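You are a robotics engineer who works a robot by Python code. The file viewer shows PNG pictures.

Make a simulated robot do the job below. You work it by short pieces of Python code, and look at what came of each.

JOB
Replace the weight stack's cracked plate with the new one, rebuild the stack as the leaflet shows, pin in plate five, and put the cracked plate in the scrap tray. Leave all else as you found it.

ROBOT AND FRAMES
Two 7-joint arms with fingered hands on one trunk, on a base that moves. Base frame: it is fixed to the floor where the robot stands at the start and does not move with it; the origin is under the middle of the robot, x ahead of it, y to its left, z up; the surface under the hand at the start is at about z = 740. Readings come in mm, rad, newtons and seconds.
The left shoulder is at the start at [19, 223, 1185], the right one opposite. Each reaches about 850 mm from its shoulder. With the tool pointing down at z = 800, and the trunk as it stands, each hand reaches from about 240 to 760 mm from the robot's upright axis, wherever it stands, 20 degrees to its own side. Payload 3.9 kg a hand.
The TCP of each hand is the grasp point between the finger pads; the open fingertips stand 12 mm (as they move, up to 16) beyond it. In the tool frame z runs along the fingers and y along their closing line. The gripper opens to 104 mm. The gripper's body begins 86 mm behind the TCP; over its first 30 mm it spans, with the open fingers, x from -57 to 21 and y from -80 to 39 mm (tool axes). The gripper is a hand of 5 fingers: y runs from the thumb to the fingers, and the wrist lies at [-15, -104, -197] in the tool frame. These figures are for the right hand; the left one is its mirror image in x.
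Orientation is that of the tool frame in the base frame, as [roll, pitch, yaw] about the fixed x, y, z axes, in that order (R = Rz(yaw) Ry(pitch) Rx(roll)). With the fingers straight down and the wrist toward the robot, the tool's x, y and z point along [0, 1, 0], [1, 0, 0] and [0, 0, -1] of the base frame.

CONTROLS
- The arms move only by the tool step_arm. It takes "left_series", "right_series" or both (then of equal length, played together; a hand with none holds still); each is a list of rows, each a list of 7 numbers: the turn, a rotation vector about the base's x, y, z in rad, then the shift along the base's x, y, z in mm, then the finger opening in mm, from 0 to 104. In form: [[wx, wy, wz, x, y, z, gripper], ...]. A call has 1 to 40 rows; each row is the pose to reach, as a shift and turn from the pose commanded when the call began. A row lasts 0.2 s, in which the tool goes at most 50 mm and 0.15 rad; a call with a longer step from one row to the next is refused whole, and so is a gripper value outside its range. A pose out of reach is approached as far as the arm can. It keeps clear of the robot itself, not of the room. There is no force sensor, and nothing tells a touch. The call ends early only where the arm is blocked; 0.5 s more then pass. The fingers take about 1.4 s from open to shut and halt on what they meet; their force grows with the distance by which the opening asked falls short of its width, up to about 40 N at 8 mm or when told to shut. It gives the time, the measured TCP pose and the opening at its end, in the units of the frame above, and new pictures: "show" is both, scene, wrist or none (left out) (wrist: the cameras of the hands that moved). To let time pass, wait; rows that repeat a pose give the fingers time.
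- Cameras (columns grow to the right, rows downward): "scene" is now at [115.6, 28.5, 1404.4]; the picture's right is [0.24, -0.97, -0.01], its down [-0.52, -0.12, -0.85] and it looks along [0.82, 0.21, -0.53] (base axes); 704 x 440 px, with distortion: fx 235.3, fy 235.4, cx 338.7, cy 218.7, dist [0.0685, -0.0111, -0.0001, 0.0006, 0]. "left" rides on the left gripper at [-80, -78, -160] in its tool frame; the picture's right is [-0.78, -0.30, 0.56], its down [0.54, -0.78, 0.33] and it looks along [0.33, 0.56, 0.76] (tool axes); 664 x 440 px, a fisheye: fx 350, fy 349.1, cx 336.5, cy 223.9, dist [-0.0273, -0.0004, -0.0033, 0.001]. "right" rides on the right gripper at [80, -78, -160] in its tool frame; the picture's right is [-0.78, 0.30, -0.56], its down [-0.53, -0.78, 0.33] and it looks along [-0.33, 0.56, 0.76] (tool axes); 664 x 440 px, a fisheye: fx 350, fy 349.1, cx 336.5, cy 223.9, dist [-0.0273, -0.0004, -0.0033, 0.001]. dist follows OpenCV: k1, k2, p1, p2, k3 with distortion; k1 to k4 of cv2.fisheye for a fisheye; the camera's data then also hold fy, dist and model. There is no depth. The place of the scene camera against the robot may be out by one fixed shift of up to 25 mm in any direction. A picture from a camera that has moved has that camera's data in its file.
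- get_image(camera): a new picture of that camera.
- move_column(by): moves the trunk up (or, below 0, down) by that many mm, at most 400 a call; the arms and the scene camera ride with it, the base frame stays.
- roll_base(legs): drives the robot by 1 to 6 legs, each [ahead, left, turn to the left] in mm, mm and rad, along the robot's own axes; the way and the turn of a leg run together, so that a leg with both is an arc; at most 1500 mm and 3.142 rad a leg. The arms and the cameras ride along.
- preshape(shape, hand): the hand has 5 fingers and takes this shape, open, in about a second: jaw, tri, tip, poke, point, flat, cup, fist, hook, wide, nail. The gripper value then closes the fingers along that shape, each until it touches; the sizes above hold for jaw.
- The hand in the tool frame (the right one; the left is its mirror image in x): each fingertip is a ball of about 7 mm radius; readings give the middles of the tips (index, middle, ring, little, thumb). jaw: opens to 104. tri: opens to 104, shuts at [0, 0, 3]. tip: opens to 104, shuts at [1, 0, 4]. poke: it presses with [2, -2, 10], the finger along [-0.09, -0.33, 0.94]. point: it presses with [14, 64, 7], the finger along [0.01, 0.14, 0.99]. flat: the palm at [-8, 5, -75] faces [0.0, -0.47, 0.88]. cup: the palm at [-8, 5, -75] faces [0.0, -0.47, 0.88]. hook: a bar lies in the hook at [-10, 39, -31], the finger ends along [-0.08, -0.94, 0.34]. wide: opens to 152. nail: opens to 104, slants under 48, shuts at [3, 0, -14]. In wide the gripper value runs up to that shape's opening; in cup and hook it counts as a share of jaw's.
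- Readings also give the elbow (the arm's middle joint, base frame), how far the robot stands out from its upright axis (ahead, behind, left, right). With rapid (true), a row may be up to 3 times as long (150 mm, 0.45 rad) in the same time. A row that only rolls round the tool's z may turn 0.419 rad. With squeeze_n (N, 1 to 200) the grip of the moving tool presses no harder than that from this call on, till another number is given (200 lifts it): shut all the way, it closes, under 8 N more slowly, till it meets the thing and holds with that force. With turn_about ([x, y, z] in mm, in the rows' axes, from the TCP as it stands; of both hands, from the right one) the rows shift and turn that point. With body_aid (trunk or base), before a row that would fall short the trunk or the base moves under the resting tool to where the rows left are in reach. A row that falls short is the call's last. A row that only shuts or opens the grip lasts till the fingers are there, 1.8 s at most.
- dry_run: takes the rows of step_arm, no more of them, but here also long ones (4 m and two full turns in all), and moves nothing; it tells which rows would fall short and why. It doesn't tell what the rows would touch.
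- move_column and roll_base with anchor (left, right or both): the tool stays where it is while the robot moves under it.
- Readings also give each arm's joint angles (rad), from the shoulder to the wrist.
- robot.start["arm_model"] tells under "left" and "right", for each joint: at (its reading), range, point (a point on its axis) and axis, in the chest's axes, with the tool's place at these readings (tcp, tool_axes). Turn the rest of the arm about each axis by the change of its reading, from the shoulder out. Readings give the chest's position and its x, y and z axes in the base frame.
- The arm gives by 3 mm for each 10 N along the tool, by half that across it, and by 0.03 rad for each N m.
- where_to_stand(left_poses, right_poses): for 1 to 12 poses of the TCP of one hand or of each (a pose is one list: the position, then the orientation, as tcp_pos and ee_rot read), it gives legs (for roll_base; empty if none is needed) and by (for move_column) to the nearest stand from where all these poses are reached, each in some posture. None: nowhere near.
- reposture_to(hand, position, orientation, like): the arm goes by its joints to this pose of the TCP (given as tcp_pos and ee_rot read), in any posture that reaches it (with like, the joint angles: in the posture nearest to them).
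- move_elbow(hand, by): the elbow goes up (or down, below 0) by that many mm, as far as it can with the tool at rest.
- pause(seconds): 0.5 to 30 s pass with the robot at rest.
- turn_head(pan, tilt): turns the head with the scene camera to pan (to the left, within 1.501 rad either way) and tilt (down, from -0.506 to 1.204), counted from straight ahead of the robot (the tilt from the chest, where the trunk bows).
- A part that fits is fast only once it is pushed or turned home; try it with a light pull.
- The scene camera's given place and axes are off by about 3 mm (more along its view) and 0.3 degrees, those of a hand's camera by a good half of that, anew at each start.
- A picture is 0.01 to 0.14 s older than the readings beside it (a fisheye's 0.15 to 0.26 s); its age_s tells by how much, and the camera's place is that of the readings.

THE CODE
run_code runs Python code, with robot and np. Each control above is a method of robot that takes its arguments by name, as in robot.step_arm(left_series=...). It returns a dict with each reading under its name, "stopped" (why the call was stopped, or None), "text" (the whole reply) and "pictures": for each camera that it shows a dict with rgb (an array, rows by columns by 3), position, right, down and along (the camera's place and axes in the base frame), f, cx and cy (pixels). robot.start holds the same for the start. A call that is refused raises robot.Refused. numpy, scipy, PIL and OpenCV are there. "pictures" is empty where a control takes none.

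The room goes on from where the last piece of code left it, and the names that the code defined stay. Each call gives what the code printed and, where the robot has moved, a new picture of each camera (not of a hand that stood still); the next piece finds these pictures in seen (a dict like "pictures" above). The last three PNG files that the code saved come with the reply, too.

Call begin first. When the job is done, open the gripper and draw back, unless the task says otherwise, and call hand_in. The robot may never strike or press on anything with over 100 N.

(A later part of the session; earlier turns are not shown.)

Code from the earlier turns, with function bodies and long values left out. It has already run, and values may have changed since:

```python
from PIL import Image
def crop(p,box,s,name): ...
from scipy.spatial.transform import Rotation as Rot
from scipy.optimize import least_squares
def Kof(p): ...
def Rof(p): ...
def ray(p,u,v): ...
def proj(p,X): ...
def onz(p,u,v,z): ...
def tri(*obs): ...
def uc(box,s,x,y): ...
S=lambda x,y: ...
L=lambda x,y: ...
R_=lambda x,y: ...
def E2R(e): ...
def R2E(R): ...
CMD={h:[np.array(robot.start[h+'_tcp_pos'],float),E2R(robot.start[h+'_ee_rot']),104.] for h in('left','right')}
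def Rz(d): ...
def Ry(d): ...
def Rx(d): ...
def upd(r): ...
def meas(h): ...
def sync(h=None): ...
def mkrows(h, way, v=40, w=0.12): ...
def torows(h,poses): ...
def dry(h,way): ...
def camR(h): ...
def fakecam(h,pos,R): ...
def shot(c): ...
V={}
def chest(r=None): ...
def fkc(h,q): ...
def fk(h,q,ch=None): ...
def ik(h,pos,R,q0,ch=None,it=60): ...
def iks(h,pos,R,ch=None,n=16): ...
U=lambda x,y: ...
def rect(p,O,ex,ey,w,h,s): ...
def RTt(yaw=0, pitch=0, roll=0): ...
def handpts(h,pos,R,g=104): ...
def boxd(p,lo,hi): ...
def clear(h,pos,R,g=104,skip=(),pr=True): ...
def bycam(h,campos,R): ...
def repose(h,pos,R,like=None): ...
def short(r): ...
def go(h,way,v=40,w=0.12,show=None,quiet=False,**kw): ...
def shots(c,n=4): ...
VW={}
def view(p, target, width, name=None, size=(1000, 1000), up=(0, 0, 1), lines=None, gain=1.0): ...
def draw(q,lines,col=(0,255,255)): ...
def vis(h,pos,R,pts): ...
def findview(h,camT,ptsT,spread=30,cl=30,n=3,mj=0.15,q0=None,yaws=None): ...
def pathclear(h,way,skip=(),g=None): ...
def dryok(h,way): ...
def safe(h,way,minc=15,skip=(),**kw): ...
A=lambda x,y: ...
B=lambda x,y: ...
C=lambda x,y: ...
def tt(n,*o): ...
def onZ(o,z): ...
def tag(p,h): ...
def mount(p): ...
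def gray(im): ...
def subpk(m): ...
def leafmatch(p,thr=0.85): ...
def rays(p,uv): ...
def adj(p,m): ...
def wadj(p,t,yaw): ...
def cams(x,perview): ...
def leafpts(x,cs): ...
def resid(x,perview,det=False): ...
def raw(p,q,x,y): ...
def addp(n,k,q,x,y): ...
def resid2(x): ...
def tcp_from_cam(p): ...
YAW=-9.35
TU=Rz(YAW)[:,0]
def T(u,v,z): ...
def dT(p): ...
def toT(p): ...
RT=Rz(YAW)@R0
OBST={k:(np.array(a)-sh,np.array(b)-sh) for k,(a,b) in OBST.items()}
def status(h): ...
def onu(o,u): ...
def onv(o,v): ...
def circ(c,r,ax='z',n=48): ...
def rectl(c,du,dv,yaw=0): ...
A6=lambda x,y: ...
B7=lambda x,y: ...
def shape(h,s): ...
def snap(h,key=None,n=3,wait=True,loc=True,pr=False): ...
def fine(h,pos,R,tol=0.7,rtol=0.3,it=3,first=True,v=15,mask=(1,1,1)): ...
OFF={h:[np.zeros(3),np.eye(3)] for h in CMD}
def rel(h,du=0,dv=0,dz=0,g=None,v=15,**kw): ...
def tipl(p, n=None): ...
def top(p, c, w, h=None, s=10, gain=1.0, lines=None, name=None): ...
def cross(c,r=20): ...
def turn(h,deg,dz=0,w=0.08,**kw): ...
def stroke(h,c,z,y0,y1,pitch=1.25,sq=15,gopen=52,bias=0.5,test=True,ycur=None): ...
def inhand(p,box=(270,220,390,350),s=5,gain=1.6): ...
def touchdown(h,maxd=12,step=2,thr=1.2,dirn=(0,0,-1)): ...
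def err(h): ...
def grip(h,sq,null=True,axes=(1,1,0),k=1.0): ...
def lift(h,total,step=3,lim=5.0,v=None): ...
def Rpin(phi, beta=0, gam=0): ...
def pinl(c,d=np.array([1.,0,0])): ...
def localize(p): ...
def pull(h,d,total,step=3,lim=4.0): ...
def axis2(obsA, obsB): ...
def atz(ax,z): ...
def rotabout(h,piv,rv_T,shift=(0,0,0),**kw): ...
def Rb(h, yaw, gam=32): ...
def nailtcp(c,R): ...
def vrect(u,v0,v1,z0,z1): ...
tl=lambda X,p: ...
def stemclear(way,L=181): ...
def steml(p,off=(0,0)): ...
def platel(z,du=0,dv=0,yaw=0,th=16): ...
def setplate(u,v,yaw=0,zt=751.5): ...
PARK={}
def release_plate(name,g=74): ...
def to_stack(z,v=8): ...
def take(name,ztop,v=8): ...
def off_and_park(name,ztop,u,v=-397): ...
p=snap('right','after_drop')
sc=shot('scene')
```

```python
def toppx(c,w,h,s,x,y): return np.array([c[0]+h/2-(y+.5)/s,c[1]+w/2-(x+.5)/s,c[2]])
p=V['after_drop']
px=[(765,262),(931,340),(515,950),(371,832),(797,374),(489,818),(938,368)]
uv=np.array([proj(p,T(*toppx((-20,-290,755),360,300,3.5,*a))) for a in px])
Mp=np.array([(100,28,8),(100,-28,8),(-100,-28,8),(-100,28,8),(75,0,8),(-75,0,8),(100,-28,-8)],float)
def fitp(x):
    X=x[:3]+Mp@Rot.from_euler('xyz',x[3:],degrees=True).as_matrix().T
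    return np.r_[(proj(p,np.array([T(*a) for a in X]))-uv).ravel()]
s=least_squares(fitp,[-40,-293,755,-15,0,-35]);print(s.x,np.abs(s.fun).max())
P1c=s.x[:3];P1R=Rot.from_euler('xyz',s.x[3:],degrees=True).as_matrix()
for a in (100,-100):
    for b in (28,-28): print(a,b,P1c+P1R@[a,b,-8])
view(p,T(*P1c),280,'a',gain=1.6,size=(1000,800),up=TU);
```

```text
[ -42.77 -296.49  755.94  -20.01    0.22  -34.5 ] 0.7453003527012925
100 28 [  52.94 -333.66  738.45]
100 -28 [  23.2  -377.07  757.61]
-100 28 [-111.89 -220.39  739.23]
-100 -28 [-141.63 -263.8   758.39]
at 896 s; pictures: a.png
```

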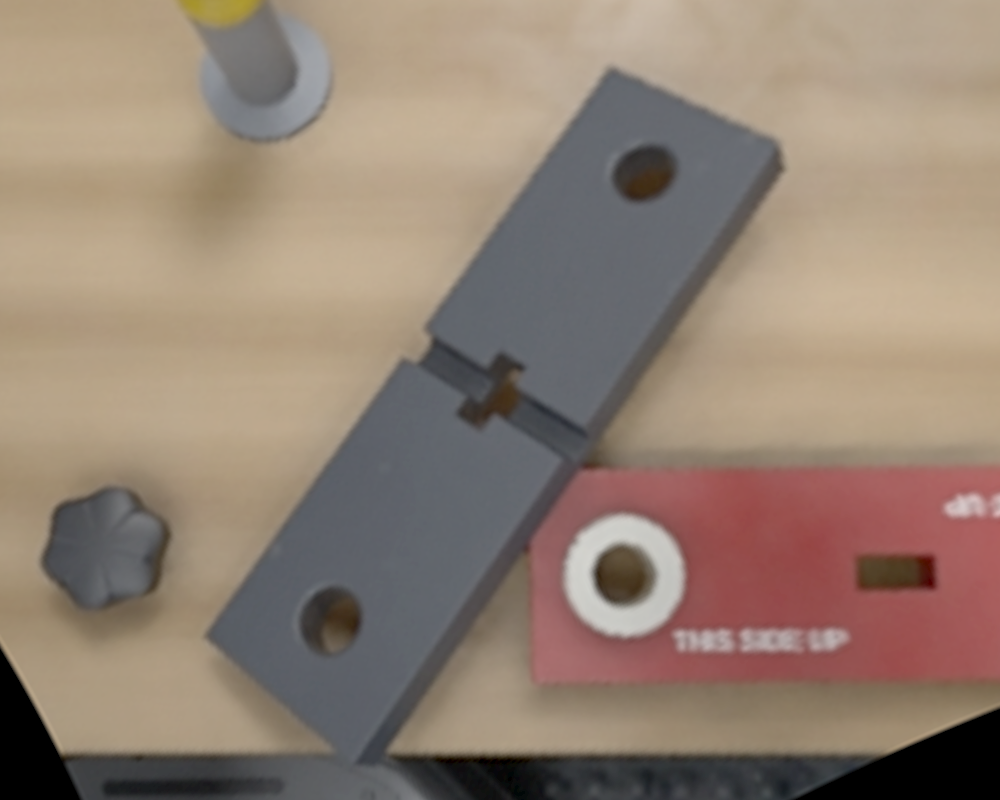

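```python
def Rplate(PR,flip=False):
    # tool y along the plate's y, z against its z (PR in T axes)
    y=PR[:,1];z=-PR[:,2];return Rz(YAW)@np.array([np.cross(y,z),y,z]).T
RE=Rplate(P1R);E=P1c+P1R@[80,0,0]
shape('right','tip');go('right',[(None,None,72)],quiet=True)
up=P1R[:,2]
way=[(T(20,-360,850),RE),(T(*(E+up*40)),RE)]
safe('right',way,v=20,minc=5)
OFF['right']=[np.zeros(3),np.eye(3)]
p=fine('right',T(*(E+up*22)),RE,v=8,it=2)
def boxl(c,PR,half=(100,28,8)):
    f=lambda a,b,d:T(*(np.array(c)+PR@(np.array([a,b,d])*half)))
    return [[f(1,1,d),f(1,-1,d),f(-1,-1,d),f(-1,1,d),f(1,1,d)] for d in (1,-1)]
def dense(ls,n=12): return [[a+(b-a)*t for a,b in zip(l[:-1],l[1:]) for t in np.linspace(0,1,n)] for l in ls]
view(p,T(*E),200,'a',gain=1.6,size=(900,900),lines=boxl(P1c,P1R)+tipl(p));
```

```text
min clear 24 at [  31.04 -330.6   793.21]
clear {'table': (26, 1), 'post': (24, 7), 'holder': (58, 8), 'cradle': (58, 8)}
every row is in reach
right t 901.8 T [  31.21 -332.3   791.8 ] err [ 0.17 -1.7  -1.41] rot [ 0.02  0.27 -0.25] g 76.1 q [ 1.37  0.86 -1.83  1.54  1.51 -0.86 -0.27]
 fine right feat 0 err [0.69 1.35 0.13] rot [ 0.06  0.26 -0.21]
 fine right feat 0 err [ 0.42 -0.27  0.12] rot [ 0.04 -0.3   0.29]
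 fine right feat 0 err [-0.85 -0.9  -0.48] rot [-0.05  0.34 -0.2 ]
at 905 s; pictures: scene, right, a.png
```

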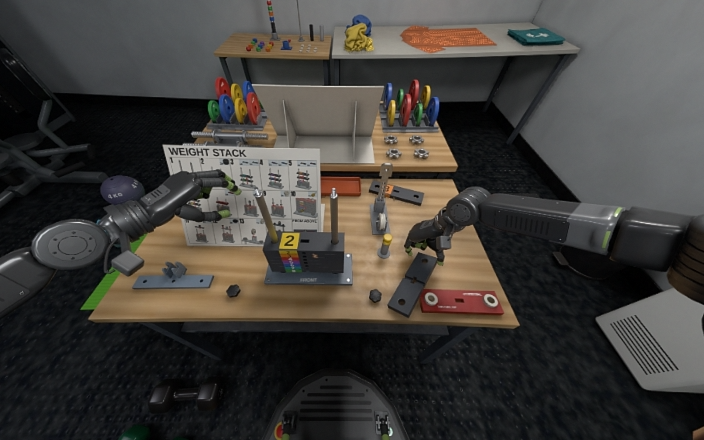

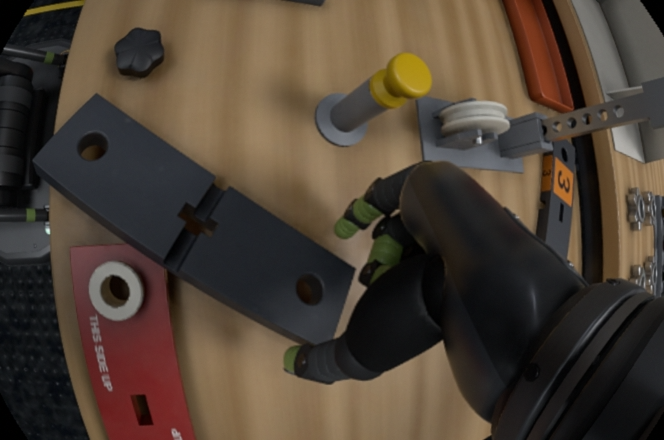

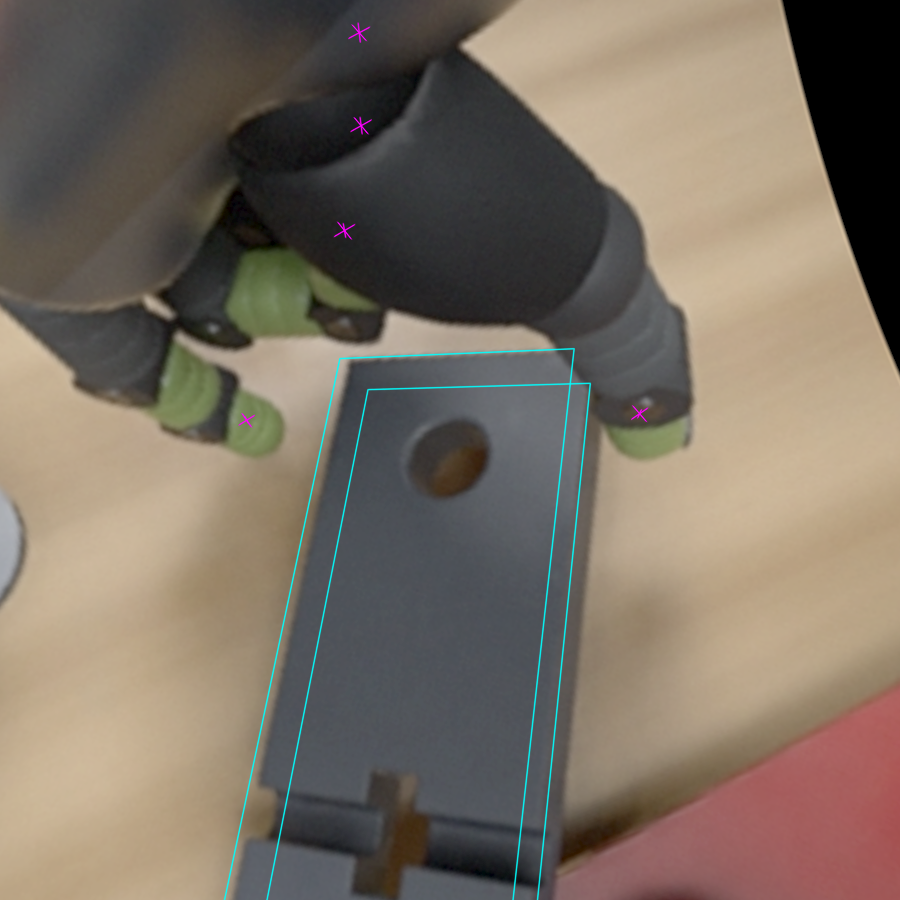

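```python
yp=P1R[:,1]
rel('right',*(-1.8*yp),g=68,quiet=True)
rel('right',*(-8*up),v=4,quiet=True)
touchdown('right',10,dirn=-up)
p=snap('right',pr=True);print('in plate frame',P1R.T@(toT(p['ep'])-P1c))
rel('right',*(1.5*up),quiet=True)
grip('right',40,null=False)
p0=snap('right');
lift('right',10,5,lim=9)
p=snap('right',pr=True);print(p['tips'])
Image.fromarray(np.hstack([view(x,x['ep'],130,gain=1.8,size=(700,700))['out'] for x in (p0,p)])).save('a.png')
```

```text
contact [np.float64(0.5), np.float64(0.3)] [  23.4  -339.67  766.9 ]
 snap right feat 0 cam [  24.82 -341.2   768.14] read [  23.24 -339.29  767.2 ] cmd [  23.23 -341.31  765.43]
in plate frame [80.02 -2.55 11.99]
grip 44.1 defl [-0.84  0.17 -0.4 ] [ 0.09 -0.07 -0.  ] [[-0.5, 38.3, 2.7], [-9.8, -3.9, -57.0], [-25.2, -7.0, -63.9], [-37.7, -5.9, -69.7], [-0.6, -27.9, 2.0]]
[[-0.9, 0.1, -2.5], [-1.1, 0.8, -1.9]]
 snap right feat 0 cam [  22.91 -340.43  776.15] read [  24.43 -341.02  775.2 ] cmd [  23.53 -340.89  776.84]
[[  0.3  41.2   1.8]
 [ -8.8  -2.8 -59.6]
 [-25.   -3.5 -65.3]
 [-36.9  -4.8 -70.4]
 [ -1.1 -25.2   1.8]]
at 915 s; pictures: scene, right, a.png
```

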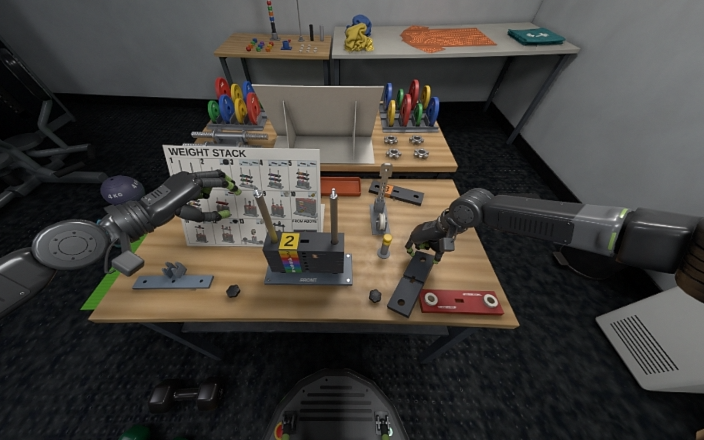

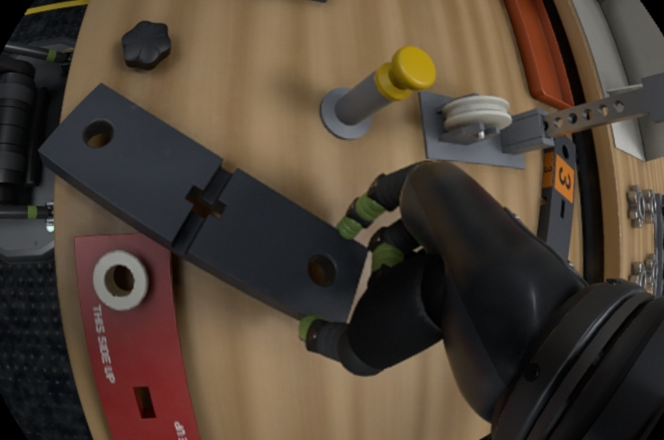

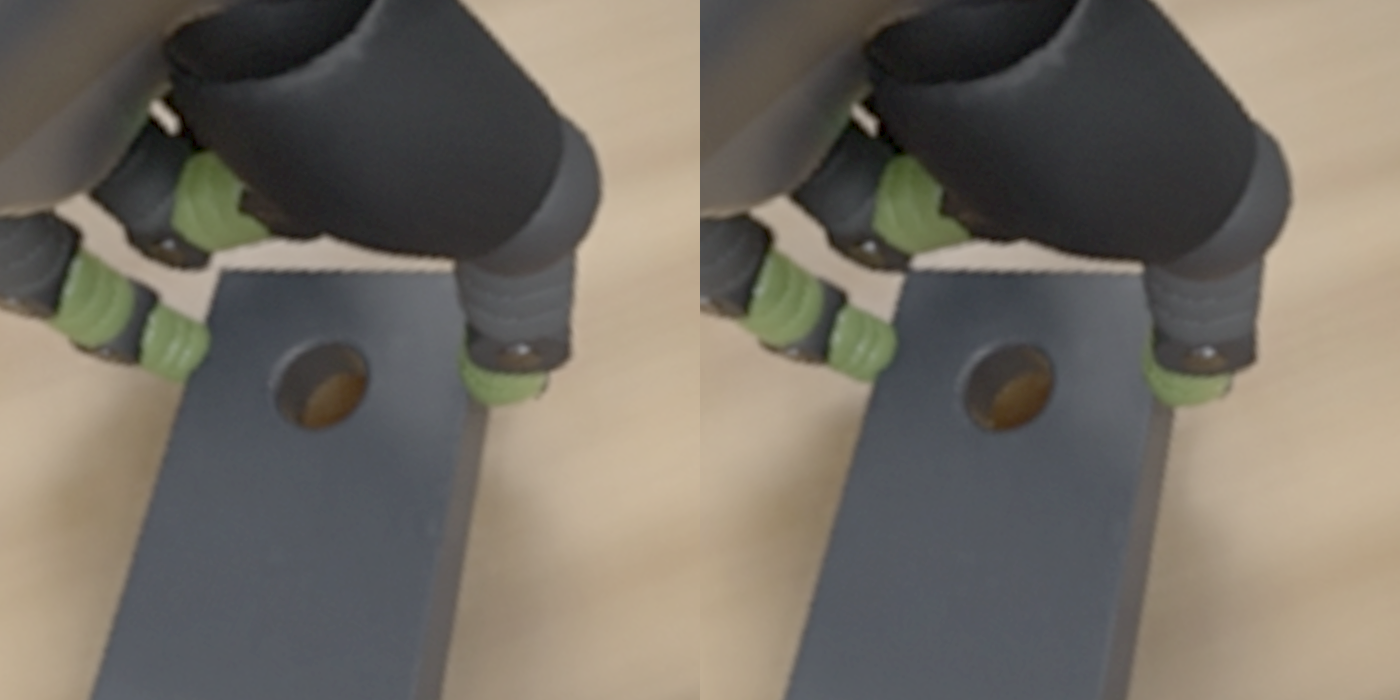

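```python
a=P1R[:,0];lft=np.array([-a[1],a[0],0])
rel('right',*(a*45+lft*16),v=4,squeeze_n=28)
p=snap('right',pr=True);print(p['tips'][[0,4]])
view(p,p['ep']-Rz(YAW)@a*70,300,'a',gain=1.8,size=(900,900));
```

```text
right t 918.1 T [  69.32 -352.68  776.3 ] err [-0.35  0.52 -0.36] rot [0.17 0.12 0.05] g 44.9 q [ 1.32  0.79 -1.78  1.31  1.63 -0.86 -0.47]
 snap right feat 0 cam [  69.05 -353.11  777.91] read [  69.32 -352.68  776.3 ] cmd [  69.68 -353.19  776.66]
[[ -1.7  37.    3.7]
 [ -0.4 -29.3   2.7]]
at 919 s; pictures: scene, right, a.png
```

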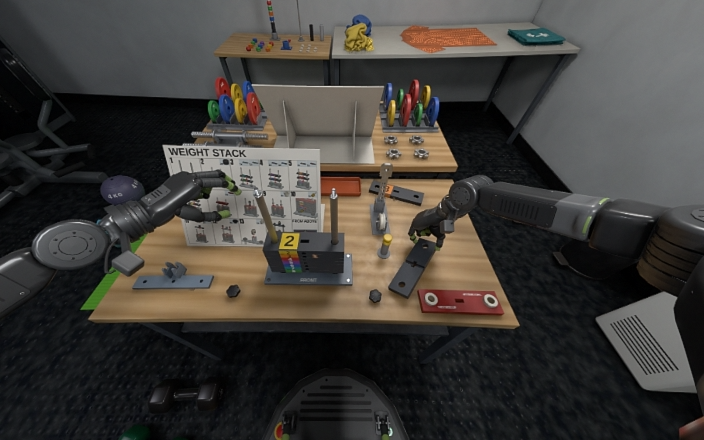

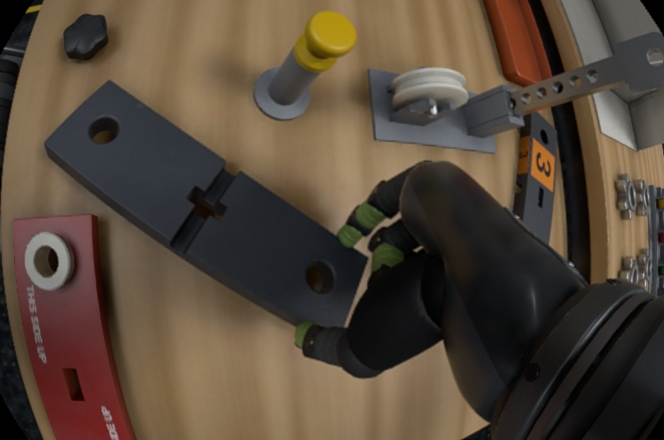

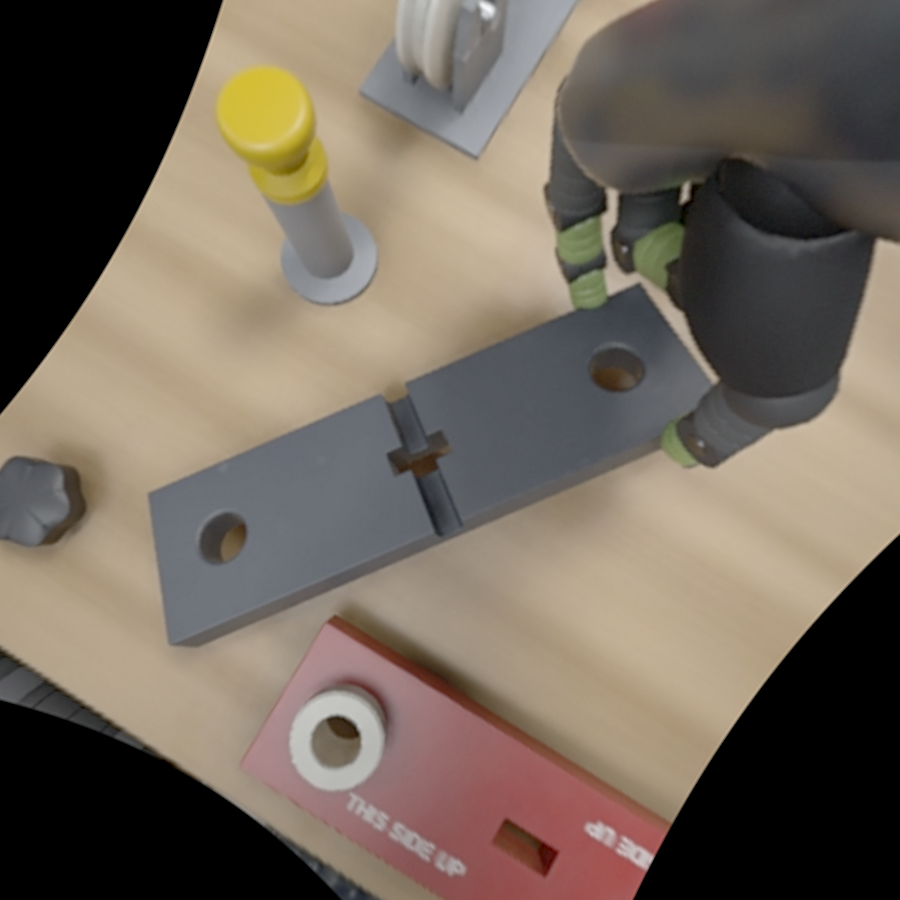

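```python
go('right',[(T(130,-396,767),RTt(55.5))],v=5,w=0.03)
touchdown('right',22,thr=1.6)
p=snap('right',pr=True);print(p['tips'][[0,4]])
rel('right',dz=1,quiet=True)
go('right',[(None,None,80)],quiet=True);rel('right',dz=40,v=10,quiet=True)
p=snap('right','p1_flat')
top(p,(65,-350,755),260,260,s=4,gain=1.6,name='a');
```

```text
right t 922.1 T [ 130.74 -395.16  767.  ] err [0.74 0.84 0.  ] rot [-0.2   0.07 -0.36] g 44.7 q [ 1.09  0.8  -1.45  0.96  2.04 -0.79 -1.14]
contact [np.float64(1.1), np.float64(1.5), np.float64(3.6), np.float64(1.2), np.float64(0.9), np.float64(0.2)] [ 129.77 -394.82  758.5 ]
 snap right feat 0 cam [ 130.61 -396.86  760.38] read [ 129.68 -394.83  758.4 ] cmd [ 130. -396.  755.]
[[ -2.3  35.9   2.7]
 [ -4.5 -30.6   3.2]]
at 932 s; pictures: scene, right, a.png
```

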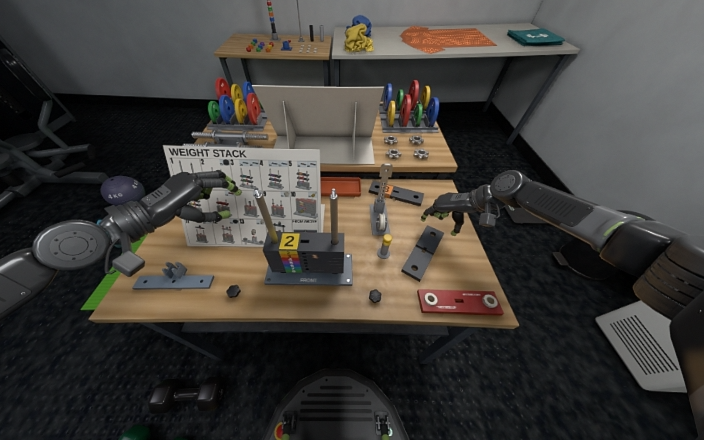

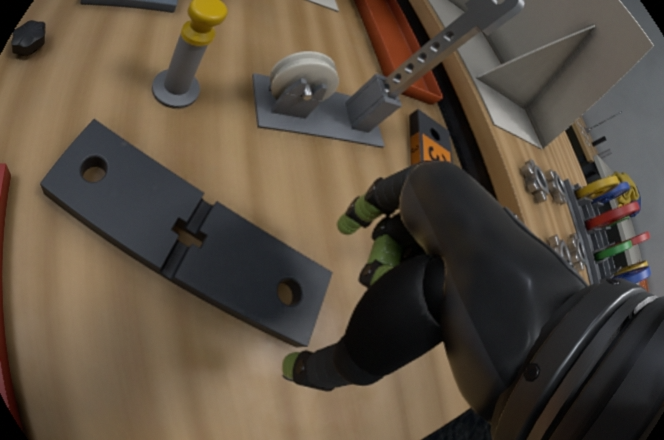

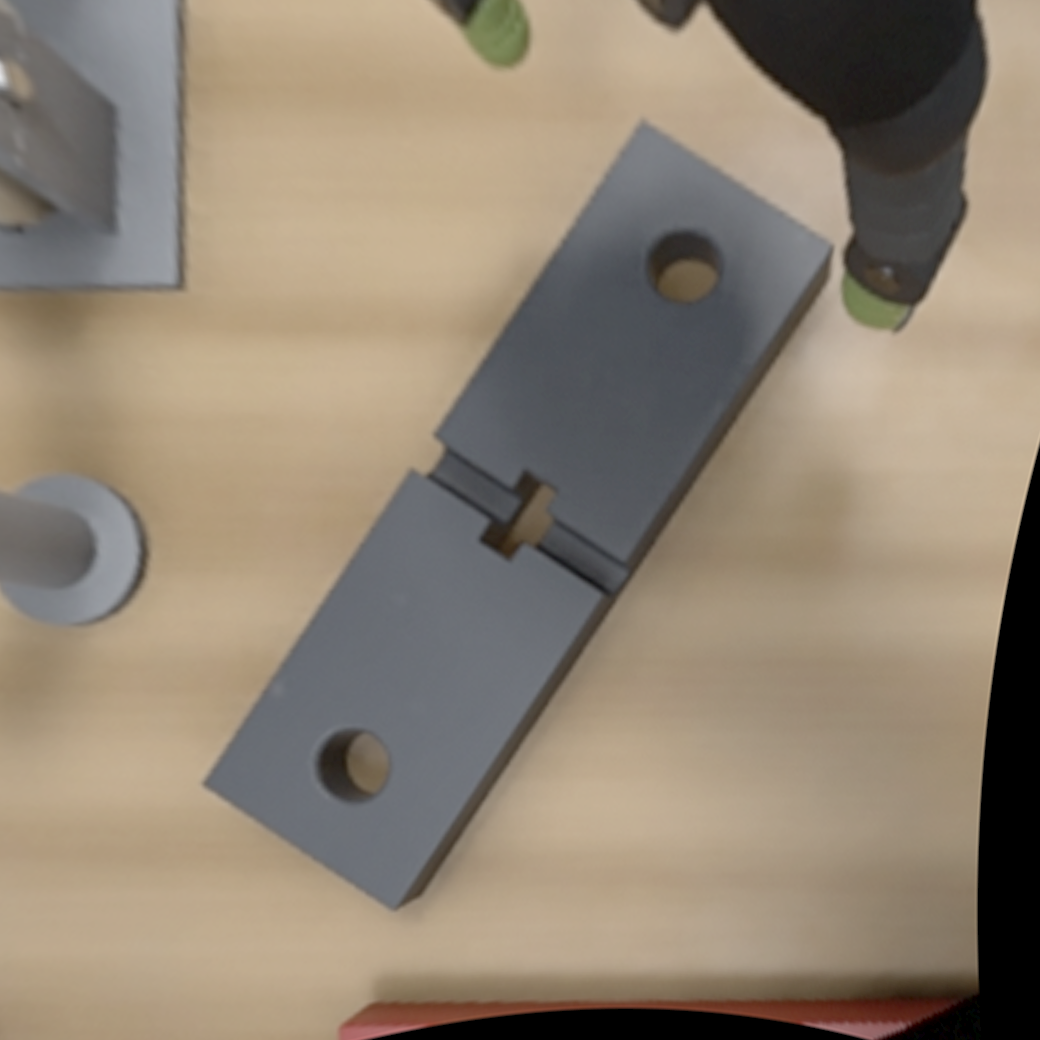

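```python
h1=toppx((65,-350,755),260,260,4,684,267);h2=toppx((65,-350,755),260,260,4,353,765)
C1=(h1+h2)/2;C1[2]=0;a=(h1-h2)/np.linalg.norm(h1-h2);ya=np.degrees(np.arctan2(a[1],a[0]));lft=np.array([-a[1],a[0],0]);print(C1,ya)
RF=RTt(ya+90)
Ept=C1+85*a-1.5*lft
X2=np.array([100,-305,0.])
dryok('right',[(T(*(Ept+[0,0,751])),RF),(T(*(C1+20*a+[0,0,932])),RF),(T(*(X2+[0,0,932])),RTt(100)),(T(*(X2+[0,0,932])),RTt(150)),(T(*(X2+[-50,-87,905])),RTt(150)),(T(*(X2+[-100,-172,752])),RTt(150))])
go('right',[(T(*(Ept+[0,0,775])),RF,70)],v=10,quiet=True)
OFF['right']=[np.zeros(3),np.eye(3)]
fine('right',T(*(Ept+[0,0,758])),RF,v=8,it=1)
touchdown('right',12)
p=snap('right',pr=True)
```

```text
[  65.88 -349.75    0.  ] -33.610342466793966
every row is in reach
 fine right feat 0 err [-0.87 -0.68  0.01] rot [0.08 0.1  0.2 ]
 fine right feat 0 err [ 1.08  0.7  -0.75] rot [0.14 0.14 0.21]
contact [np.float64(0.3), np.float64(3.5), np.float64(0.5), np.float64(0.1)] [ 138.04 -398.22  752.2 ]
 snap right feat 0 cam [ 135.17 -398.73  752.79] read [ 138.02 -398.12  752.2 ] cmd [ 136.57 -397.47  749.99]
at 938 s; pictures: scene, right
```

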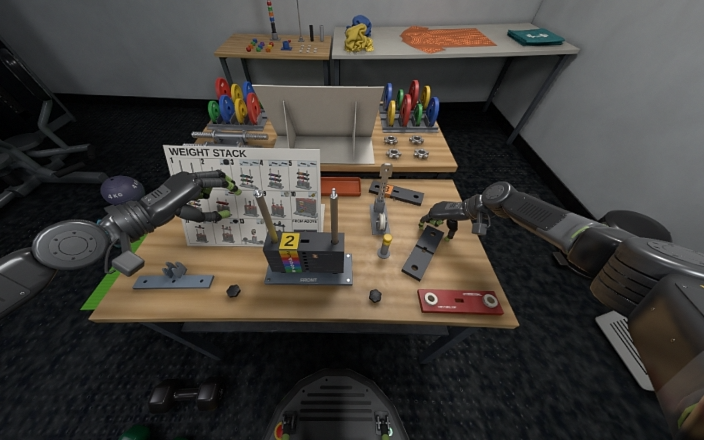

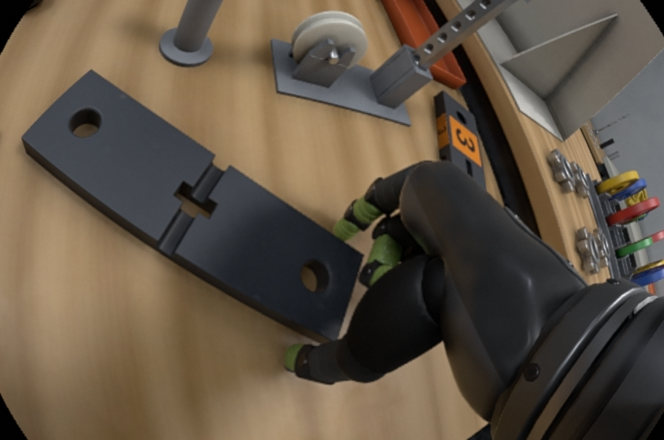

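```python
rel('right',dz=3.3,quiet=True)
grip('right',26,null=False)
base=CMD['right'][0].copy()
def raise_to(th0,th1,n):
    way=[]
    for th in np.linspace(th0,th1,n+1)[1:]:
        t=np.radians(th);dz=185*np.sin(t)+8*np.cos(t)-8; dx=-65*(1-np.cos(t))
        way.append((base+Rz(YAW)@(a*dx)+[0,0,dz],None))
    go('right',way,v=20)
    p=snap('right',n=2);print(p['tips'][[0,4]].tolist());return p
ims=[view(snap('right'),CMD['right'][0]-[0,0,10],110,gain=1.9,size=(600,600))['out']]
for th0,th1 in ((0,25),(25,50)):
    p=raise_to(th0,th1,10);ims.append(view(p,p['ep']-[0,0,10],110,gain=1.9,size=(600,600))['out'])
    if p['tips'][0,1]-p['tips'][4,1]<60: break
Image.fromarray(np.hstack(ims)).save('a.png')
```

```text
grip 45.5 defl [-0.99  0.45  0.7 ] [-0.1   0.06  0.06] [[-2.4, 31.7, 4.5], [-8.9, -3.9, -57.8], [-24.4, -5.9, -64.5], [-37.0, -6.2, -69.2], [-0.7, -33.9, 3.3]]
right t 944.5 T [ 132.65 -393.84  828.3 ] err [ 1.15  0.26 -2.43] rot [0.06 0.01 0.06] g 44.2 q [ 1.22  0.88 -1.49  1.11  2.01 -0.85 -1.02]
[[-2.4, 31.7, 4.5], [-0.7, -33.9, 3.3]]
right t 947.4 T [ 118.04 -384.49  890.  ] err [ 0.81  0.13 -2.15] rot [0.04 0.1  0.06] g 44.2 q [ 1.34  0.97 -1.52  1.31  1.95 -0.89 -0.84]
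[[-2.4, 31.7, 4.5], [-2.1, -33.5, 3.7]]
at 948 s; pictures: scene, right, a.png
```

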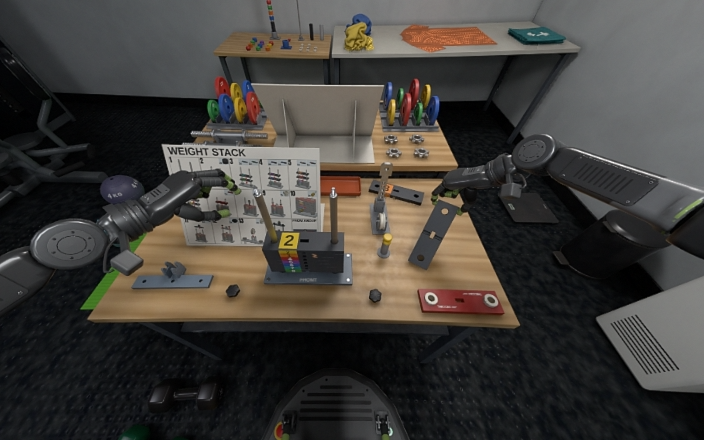

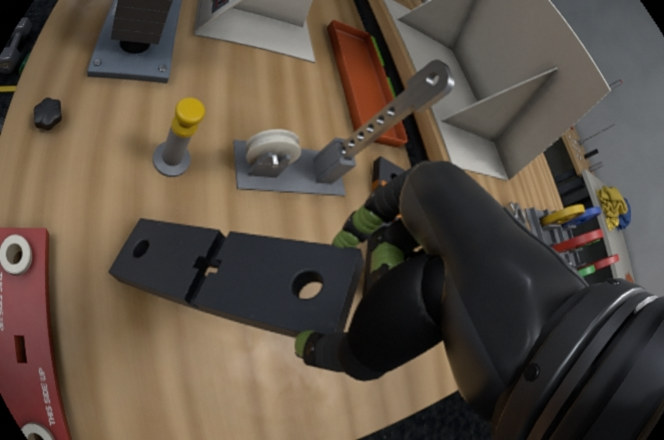

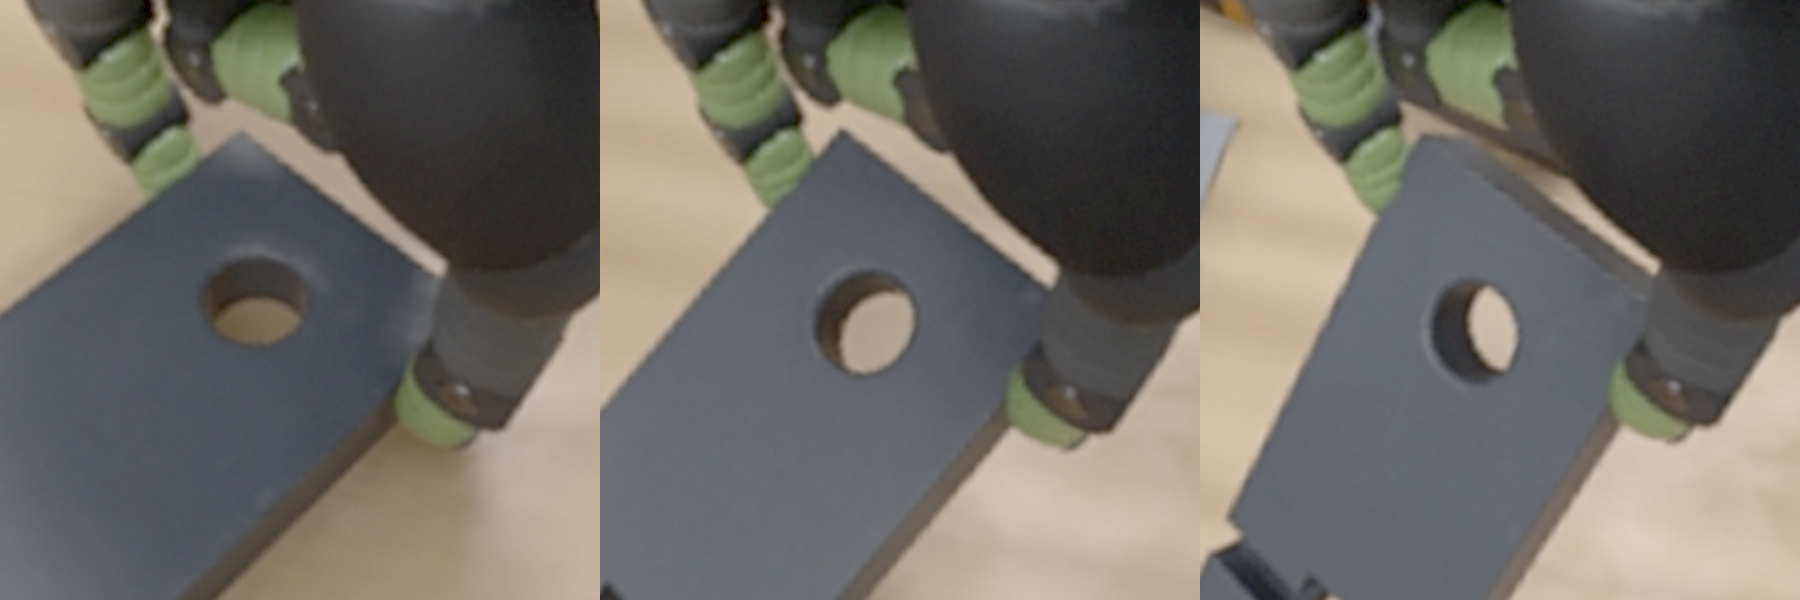

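```python
def pnp(p,M,uv,x0):
    M=np.array(M,float);uv=np.array(uv,float)
    def f(x):
        X=x[:3]+M@Rot.from_euler('xyz',x[3:],degrees=True).as_matrix().T
        return (proj(p,np.array([T(*k) for k in X]))-uv).ravel()
    s=least_squares(f,x0);PR=Rot.from_euler('xyz',s.x[3:],degrees=True).as_matrix()
    print('pose',s.x,'res',np.abs(s.fun).max().round(2));print('tips in plate',[PR.T@(toT(p['ep']+p['eR']@t)-s.x[:3]) for t in p['tips'][[0,4]]]);return s.x,PR
q=view(p,p['ep']-[0,0,10],110,size=(600,600))
x,PR=pnp(p,[(100,28,8),(75,0,8),(4.5,28,8),(-100,28,8),(-100,-28,8),(-75,0,8)],[raw(p,q,220,137),raw(p,q,274,330),raw(p,q,32,517),(141,219),(110,271),(141,248)],[70,-350,820,0,-50,-33])
print([x[:3]+PR@[-100,b,-8] for b in (28,-28)])
p=raise_to(50,75,10)
view(p,p['ep']-[0,0,60],220,'a',gain=1.9,size=(900,900));
```

```text
pose [  75.4  -356.61  814.65   -0.13  -47.28  -31.98] res 0.99
tips in plate [array([89.56, 29.69,  8.96]), array([ 88.6 , -35.49,  10.76])]
[array([  37.69, -300.08,  735.71]), array([   7.96, -347.53,  735.8 ])]
right t 950.9 T [  96.68 -371.08  924.3 ] err [ 0.23 -0.27 -1.76] rot [0.2  0.13 0.29] g 43.9 q [ 1.41  1.04 -1.54  1.46  1.9  -0.9  -0.72]
[[-2.4, 31.7, 4.5], [-2.1, -33.5, 3.7]]
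at 951 s; pictures: scene, right, a.png
```

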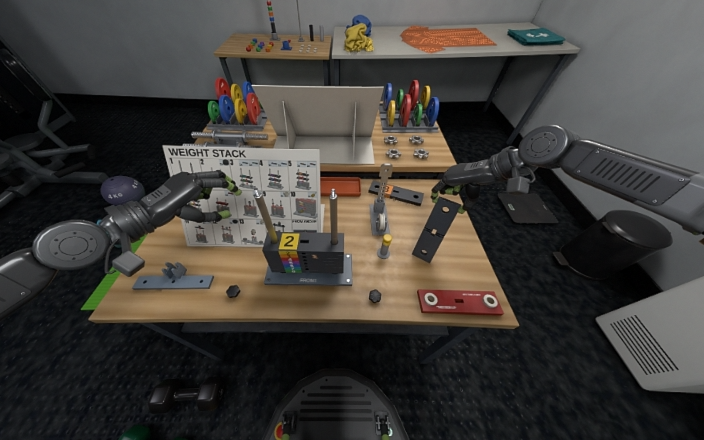

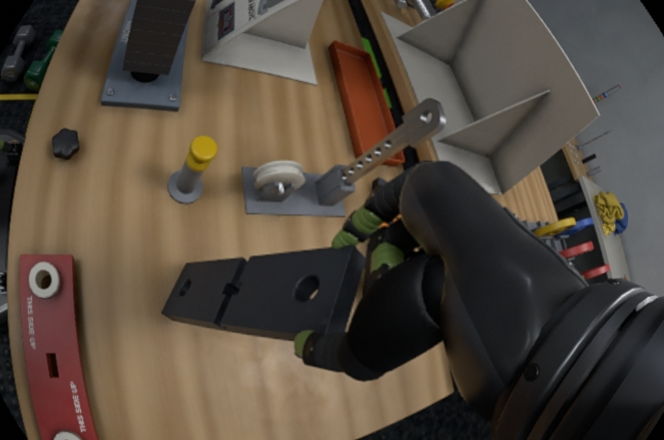

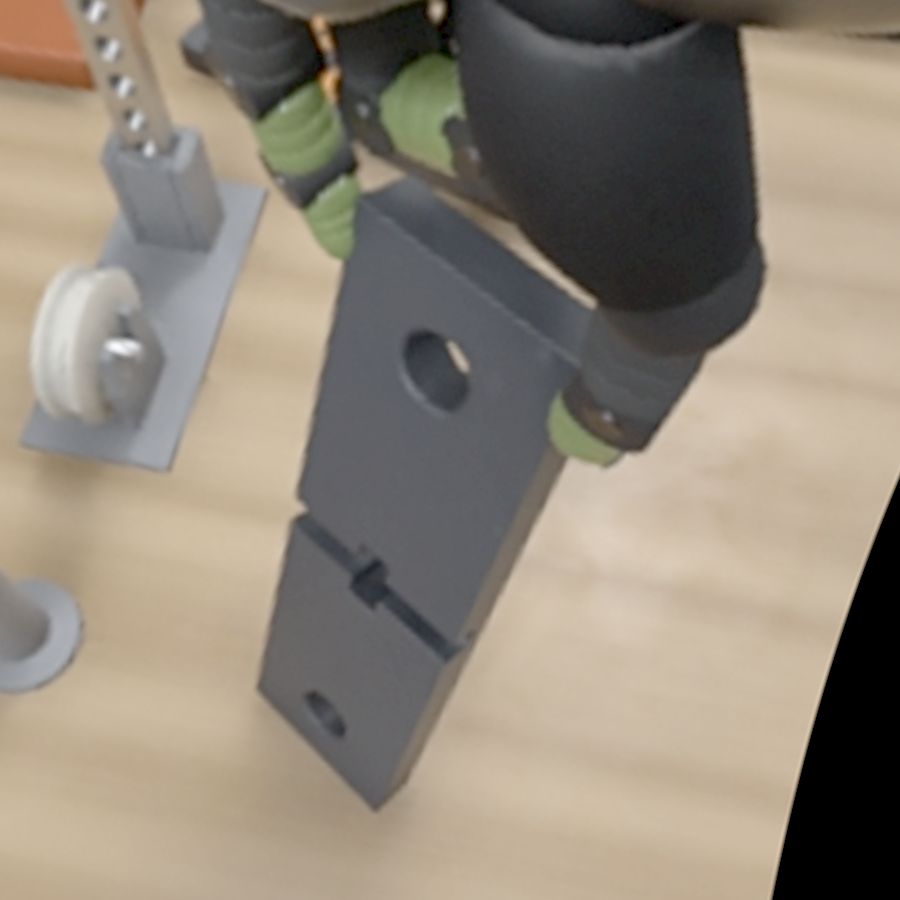

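```python
q=VW['a']
M=[(100,28,8),(100,28,-8),(75,0,8),(4.75,28,8),(-4.75,28,8),(-100,28,8),(-100,-28,8),(-75,0,8),(-4.75,-28,8)]
uv=[raw(p,q,*k) for k in [(362,197),(405,177),(436,371),(299,497),(293,520),(258,686),(376,808),(325,713),(450,657)]]
x,PR=pnp(p,M,uv,[75,-356,830,0,-70,-33]);print([x[:3]+PR@[-100,b,-8] for b in (28,-28)])
cam=toT(p['position']);bz=np.mean([(x[:3]+PR@[-100,b,-8])[2] for b in (28,-28)]);k=(739.3-cam[2])/(bz-cam[2]);c2=cam+(x[:3]-cam)*k;print(k,c2,[PR.T@(toT(p['ep']+p['eR']@t)-c2) for t in p['tips'][[0,4]]])
sc=shot('scene');view(sc,T(80,-360,850),330,'b',gain=1.5,size=(700,700));
```

```text
pose [  77.06 -358.97  834.58    0.61  -69.44  -31.18] res 1.74
tips in plate [array([90.43, 31.26,  5.25]), array([ 90.13, -33.85,   8.91])]
[array([  67.72, -320.49,  738.25]), array([  39.21, -368.69,  738.04])]
0.9966858777930552 [  76.76 -359.08  835.42] [array([89.72, 31.5 ,  4.77]), array([ 89.42, -33.6 ,   8.42])]
at 951 s; pictures: b.png
```

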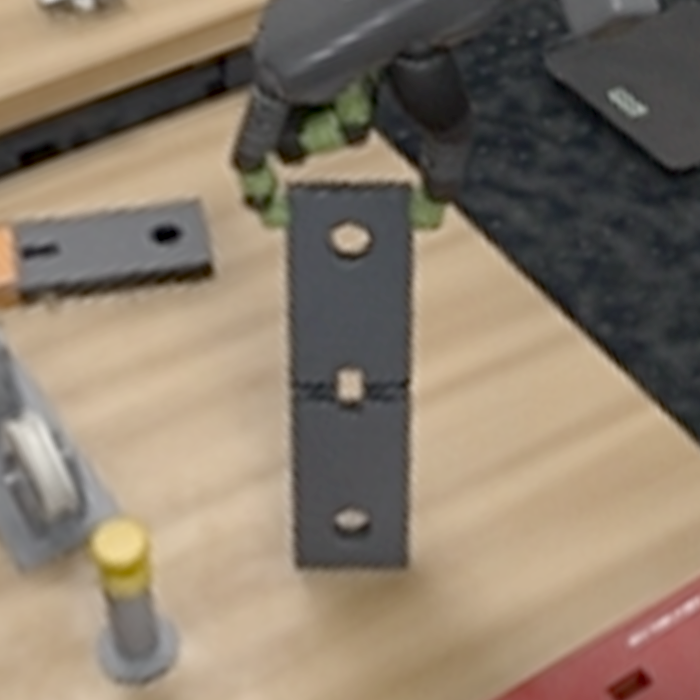

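```python
a=np.array([np.cos(np.radians(-32)),np.sin(np.radians(-32)),0]);lft=np.array([-a[1],a[0],0])
def arc(th0,th1,L,Hh,extra=0,n=10):
    f=lambda t:np.array([L*np.cos(np.radians(t))-Hh*np.sin(np.radians(t)),L*np.sin(np.radians(t))+Hh*np.cos(np.radians(t))])
    b=CMD['right'][0].copy();way=[]
    for i,t in enumerate(np.linspace(th0,th1,n+1)[1:]):
        d=f(t)-f(th0);way.append((b+Rz(YAW)@(a*d[0])+[0,0,d[1]+extra*min(1,(i+1)/3)],None))
    go('right',way,v=20)
    p=snap('right',n=3);print(p['tips'][[0,4]].tolist());return p
p=arc(69.4,88,188,13,extra=-2.5,n=12)
view(p,p['ep']-[0,0,60],200,'a',gain=1.9,size=(900,900));
sc=shot('scene');view(sc,T(50,-345,850),330,'b',gain=1.5,size=(600,600));
```

```text
right t 954.3 T [  45.5  -339.68  932.9 ] err [ 0.28 -0.88  1.55] rot [ 0.08 -0.06  0.23] g 44.2 q [ 1.42  1.14 -1.56  1.74  1.76 -0.84 -0.49]
[[-2.4, 31.7, 4.5], [-2.3, -34.4, 3.2]]
at 955 s; pictures: scene, right, a.png, b.png
```

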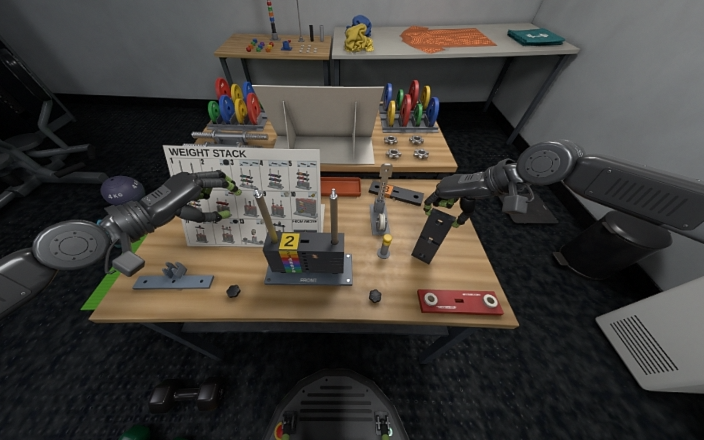

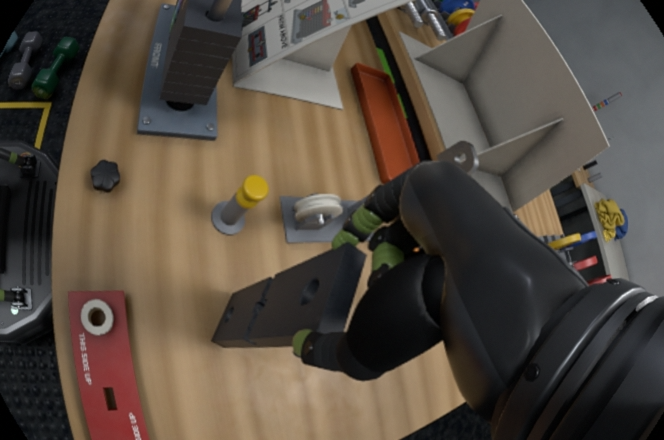

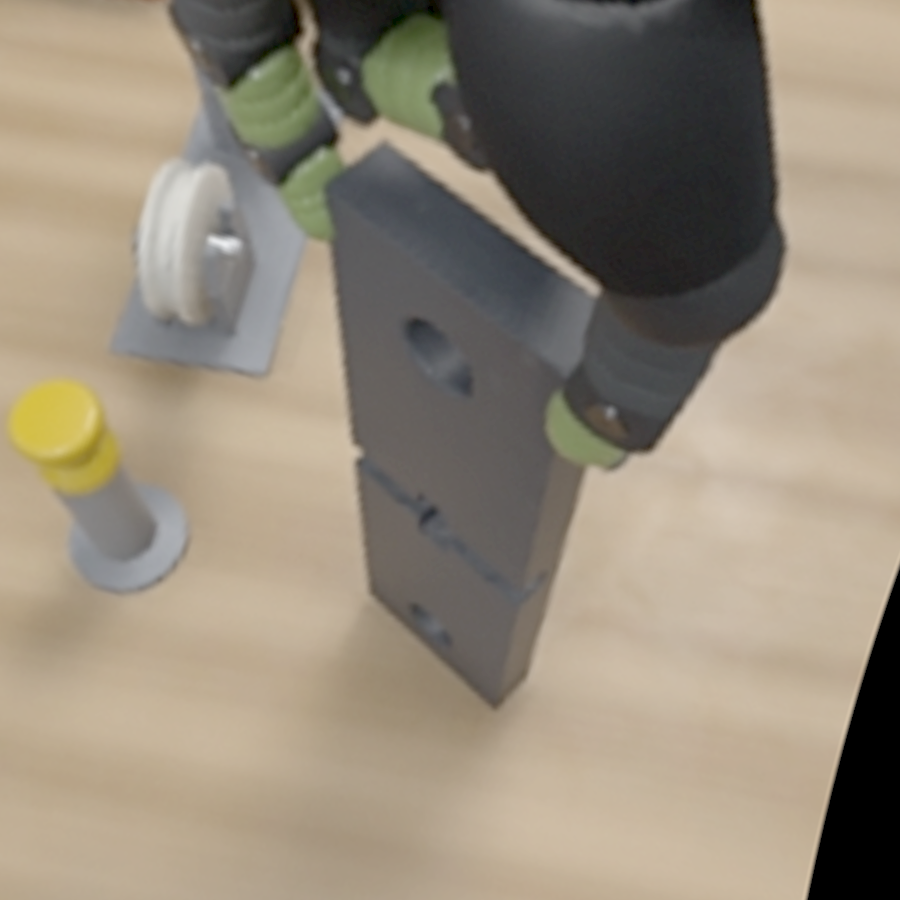

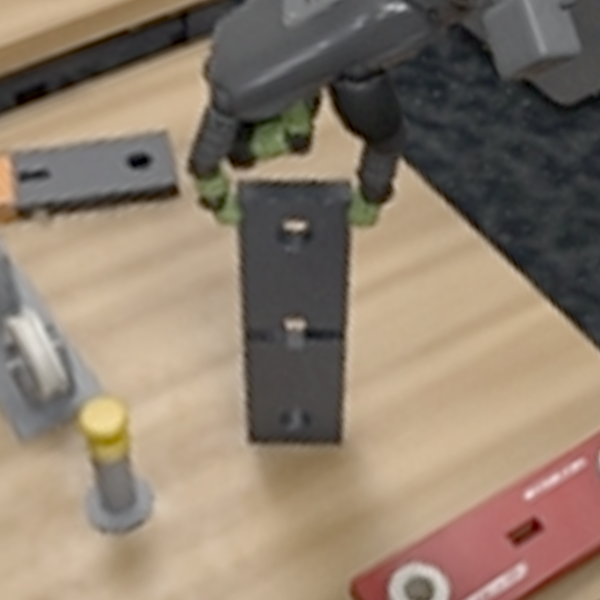

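```python
def pnpv(p,M,uv,c0,PR0):
    M=np.array(M,float);uv=np.array(uv,float)
    def f(x):
        PR=Rot.from_rotvec(x[3:]).as_matrix()@PR0;X=x[:3]+M@PR.T
        low=min((x[:3]+PR@[-100,0,s])[2] for s in (8,-8))
        return np.r_[(proj(p,np.array([T(*k) for k in X]))-uv).ravel()/0.5,(low-739.3)/1.0]
    s=least_squares(f,np.r_[c0,0,0,0]);PR=Rot.from_rotvec(s.x[3:]).as_matrix()@PR0
    print('centre',s.x[:3],'x',PR[:,0],'y',PR[:,1],'res',(np.abs(s.fun).max()*0.5).round(2),'lean toward a',np.degrees(np.arcsin(PR[:,0]@a)).round(1))
    print('tips in plate',[PR.T@(toT(p['ep']+p['eR']@t)-s.x[:3]) for t in p['tips'][[0,4]]]);return s.x[:3],PR
q=VW['a']
M=[(100,28,8),(100,28,-8),(75,0,8),(0,28,8),(-100,28,8),(-100,-28,8),(-100,-28,-8),(-75,0,8),(0,-28,8)]
uv=[raw(p,q,*k) for k in [(326,189),(385,143),(438,356),(358,452),(370,592),(496,709),(527,679),(430,626),(518,597)]]
c,PR=pnpv(p,M,uv,[48,-341,839],Rz(-32)@Ry(-88))
```

```text
centre [  48.15 -338.72  838.5 ] x [ 0.03 -0.01  1.  ] y [ 0.55  0.84 -0.  ] res 1.32 lean toward a 2.0
tips in plate [array([90.6 , 30.36,  3.68]), array([ 91.41, -35.74,   4.08])]
at 955 s; pictures: none, as the robot has not moved
```

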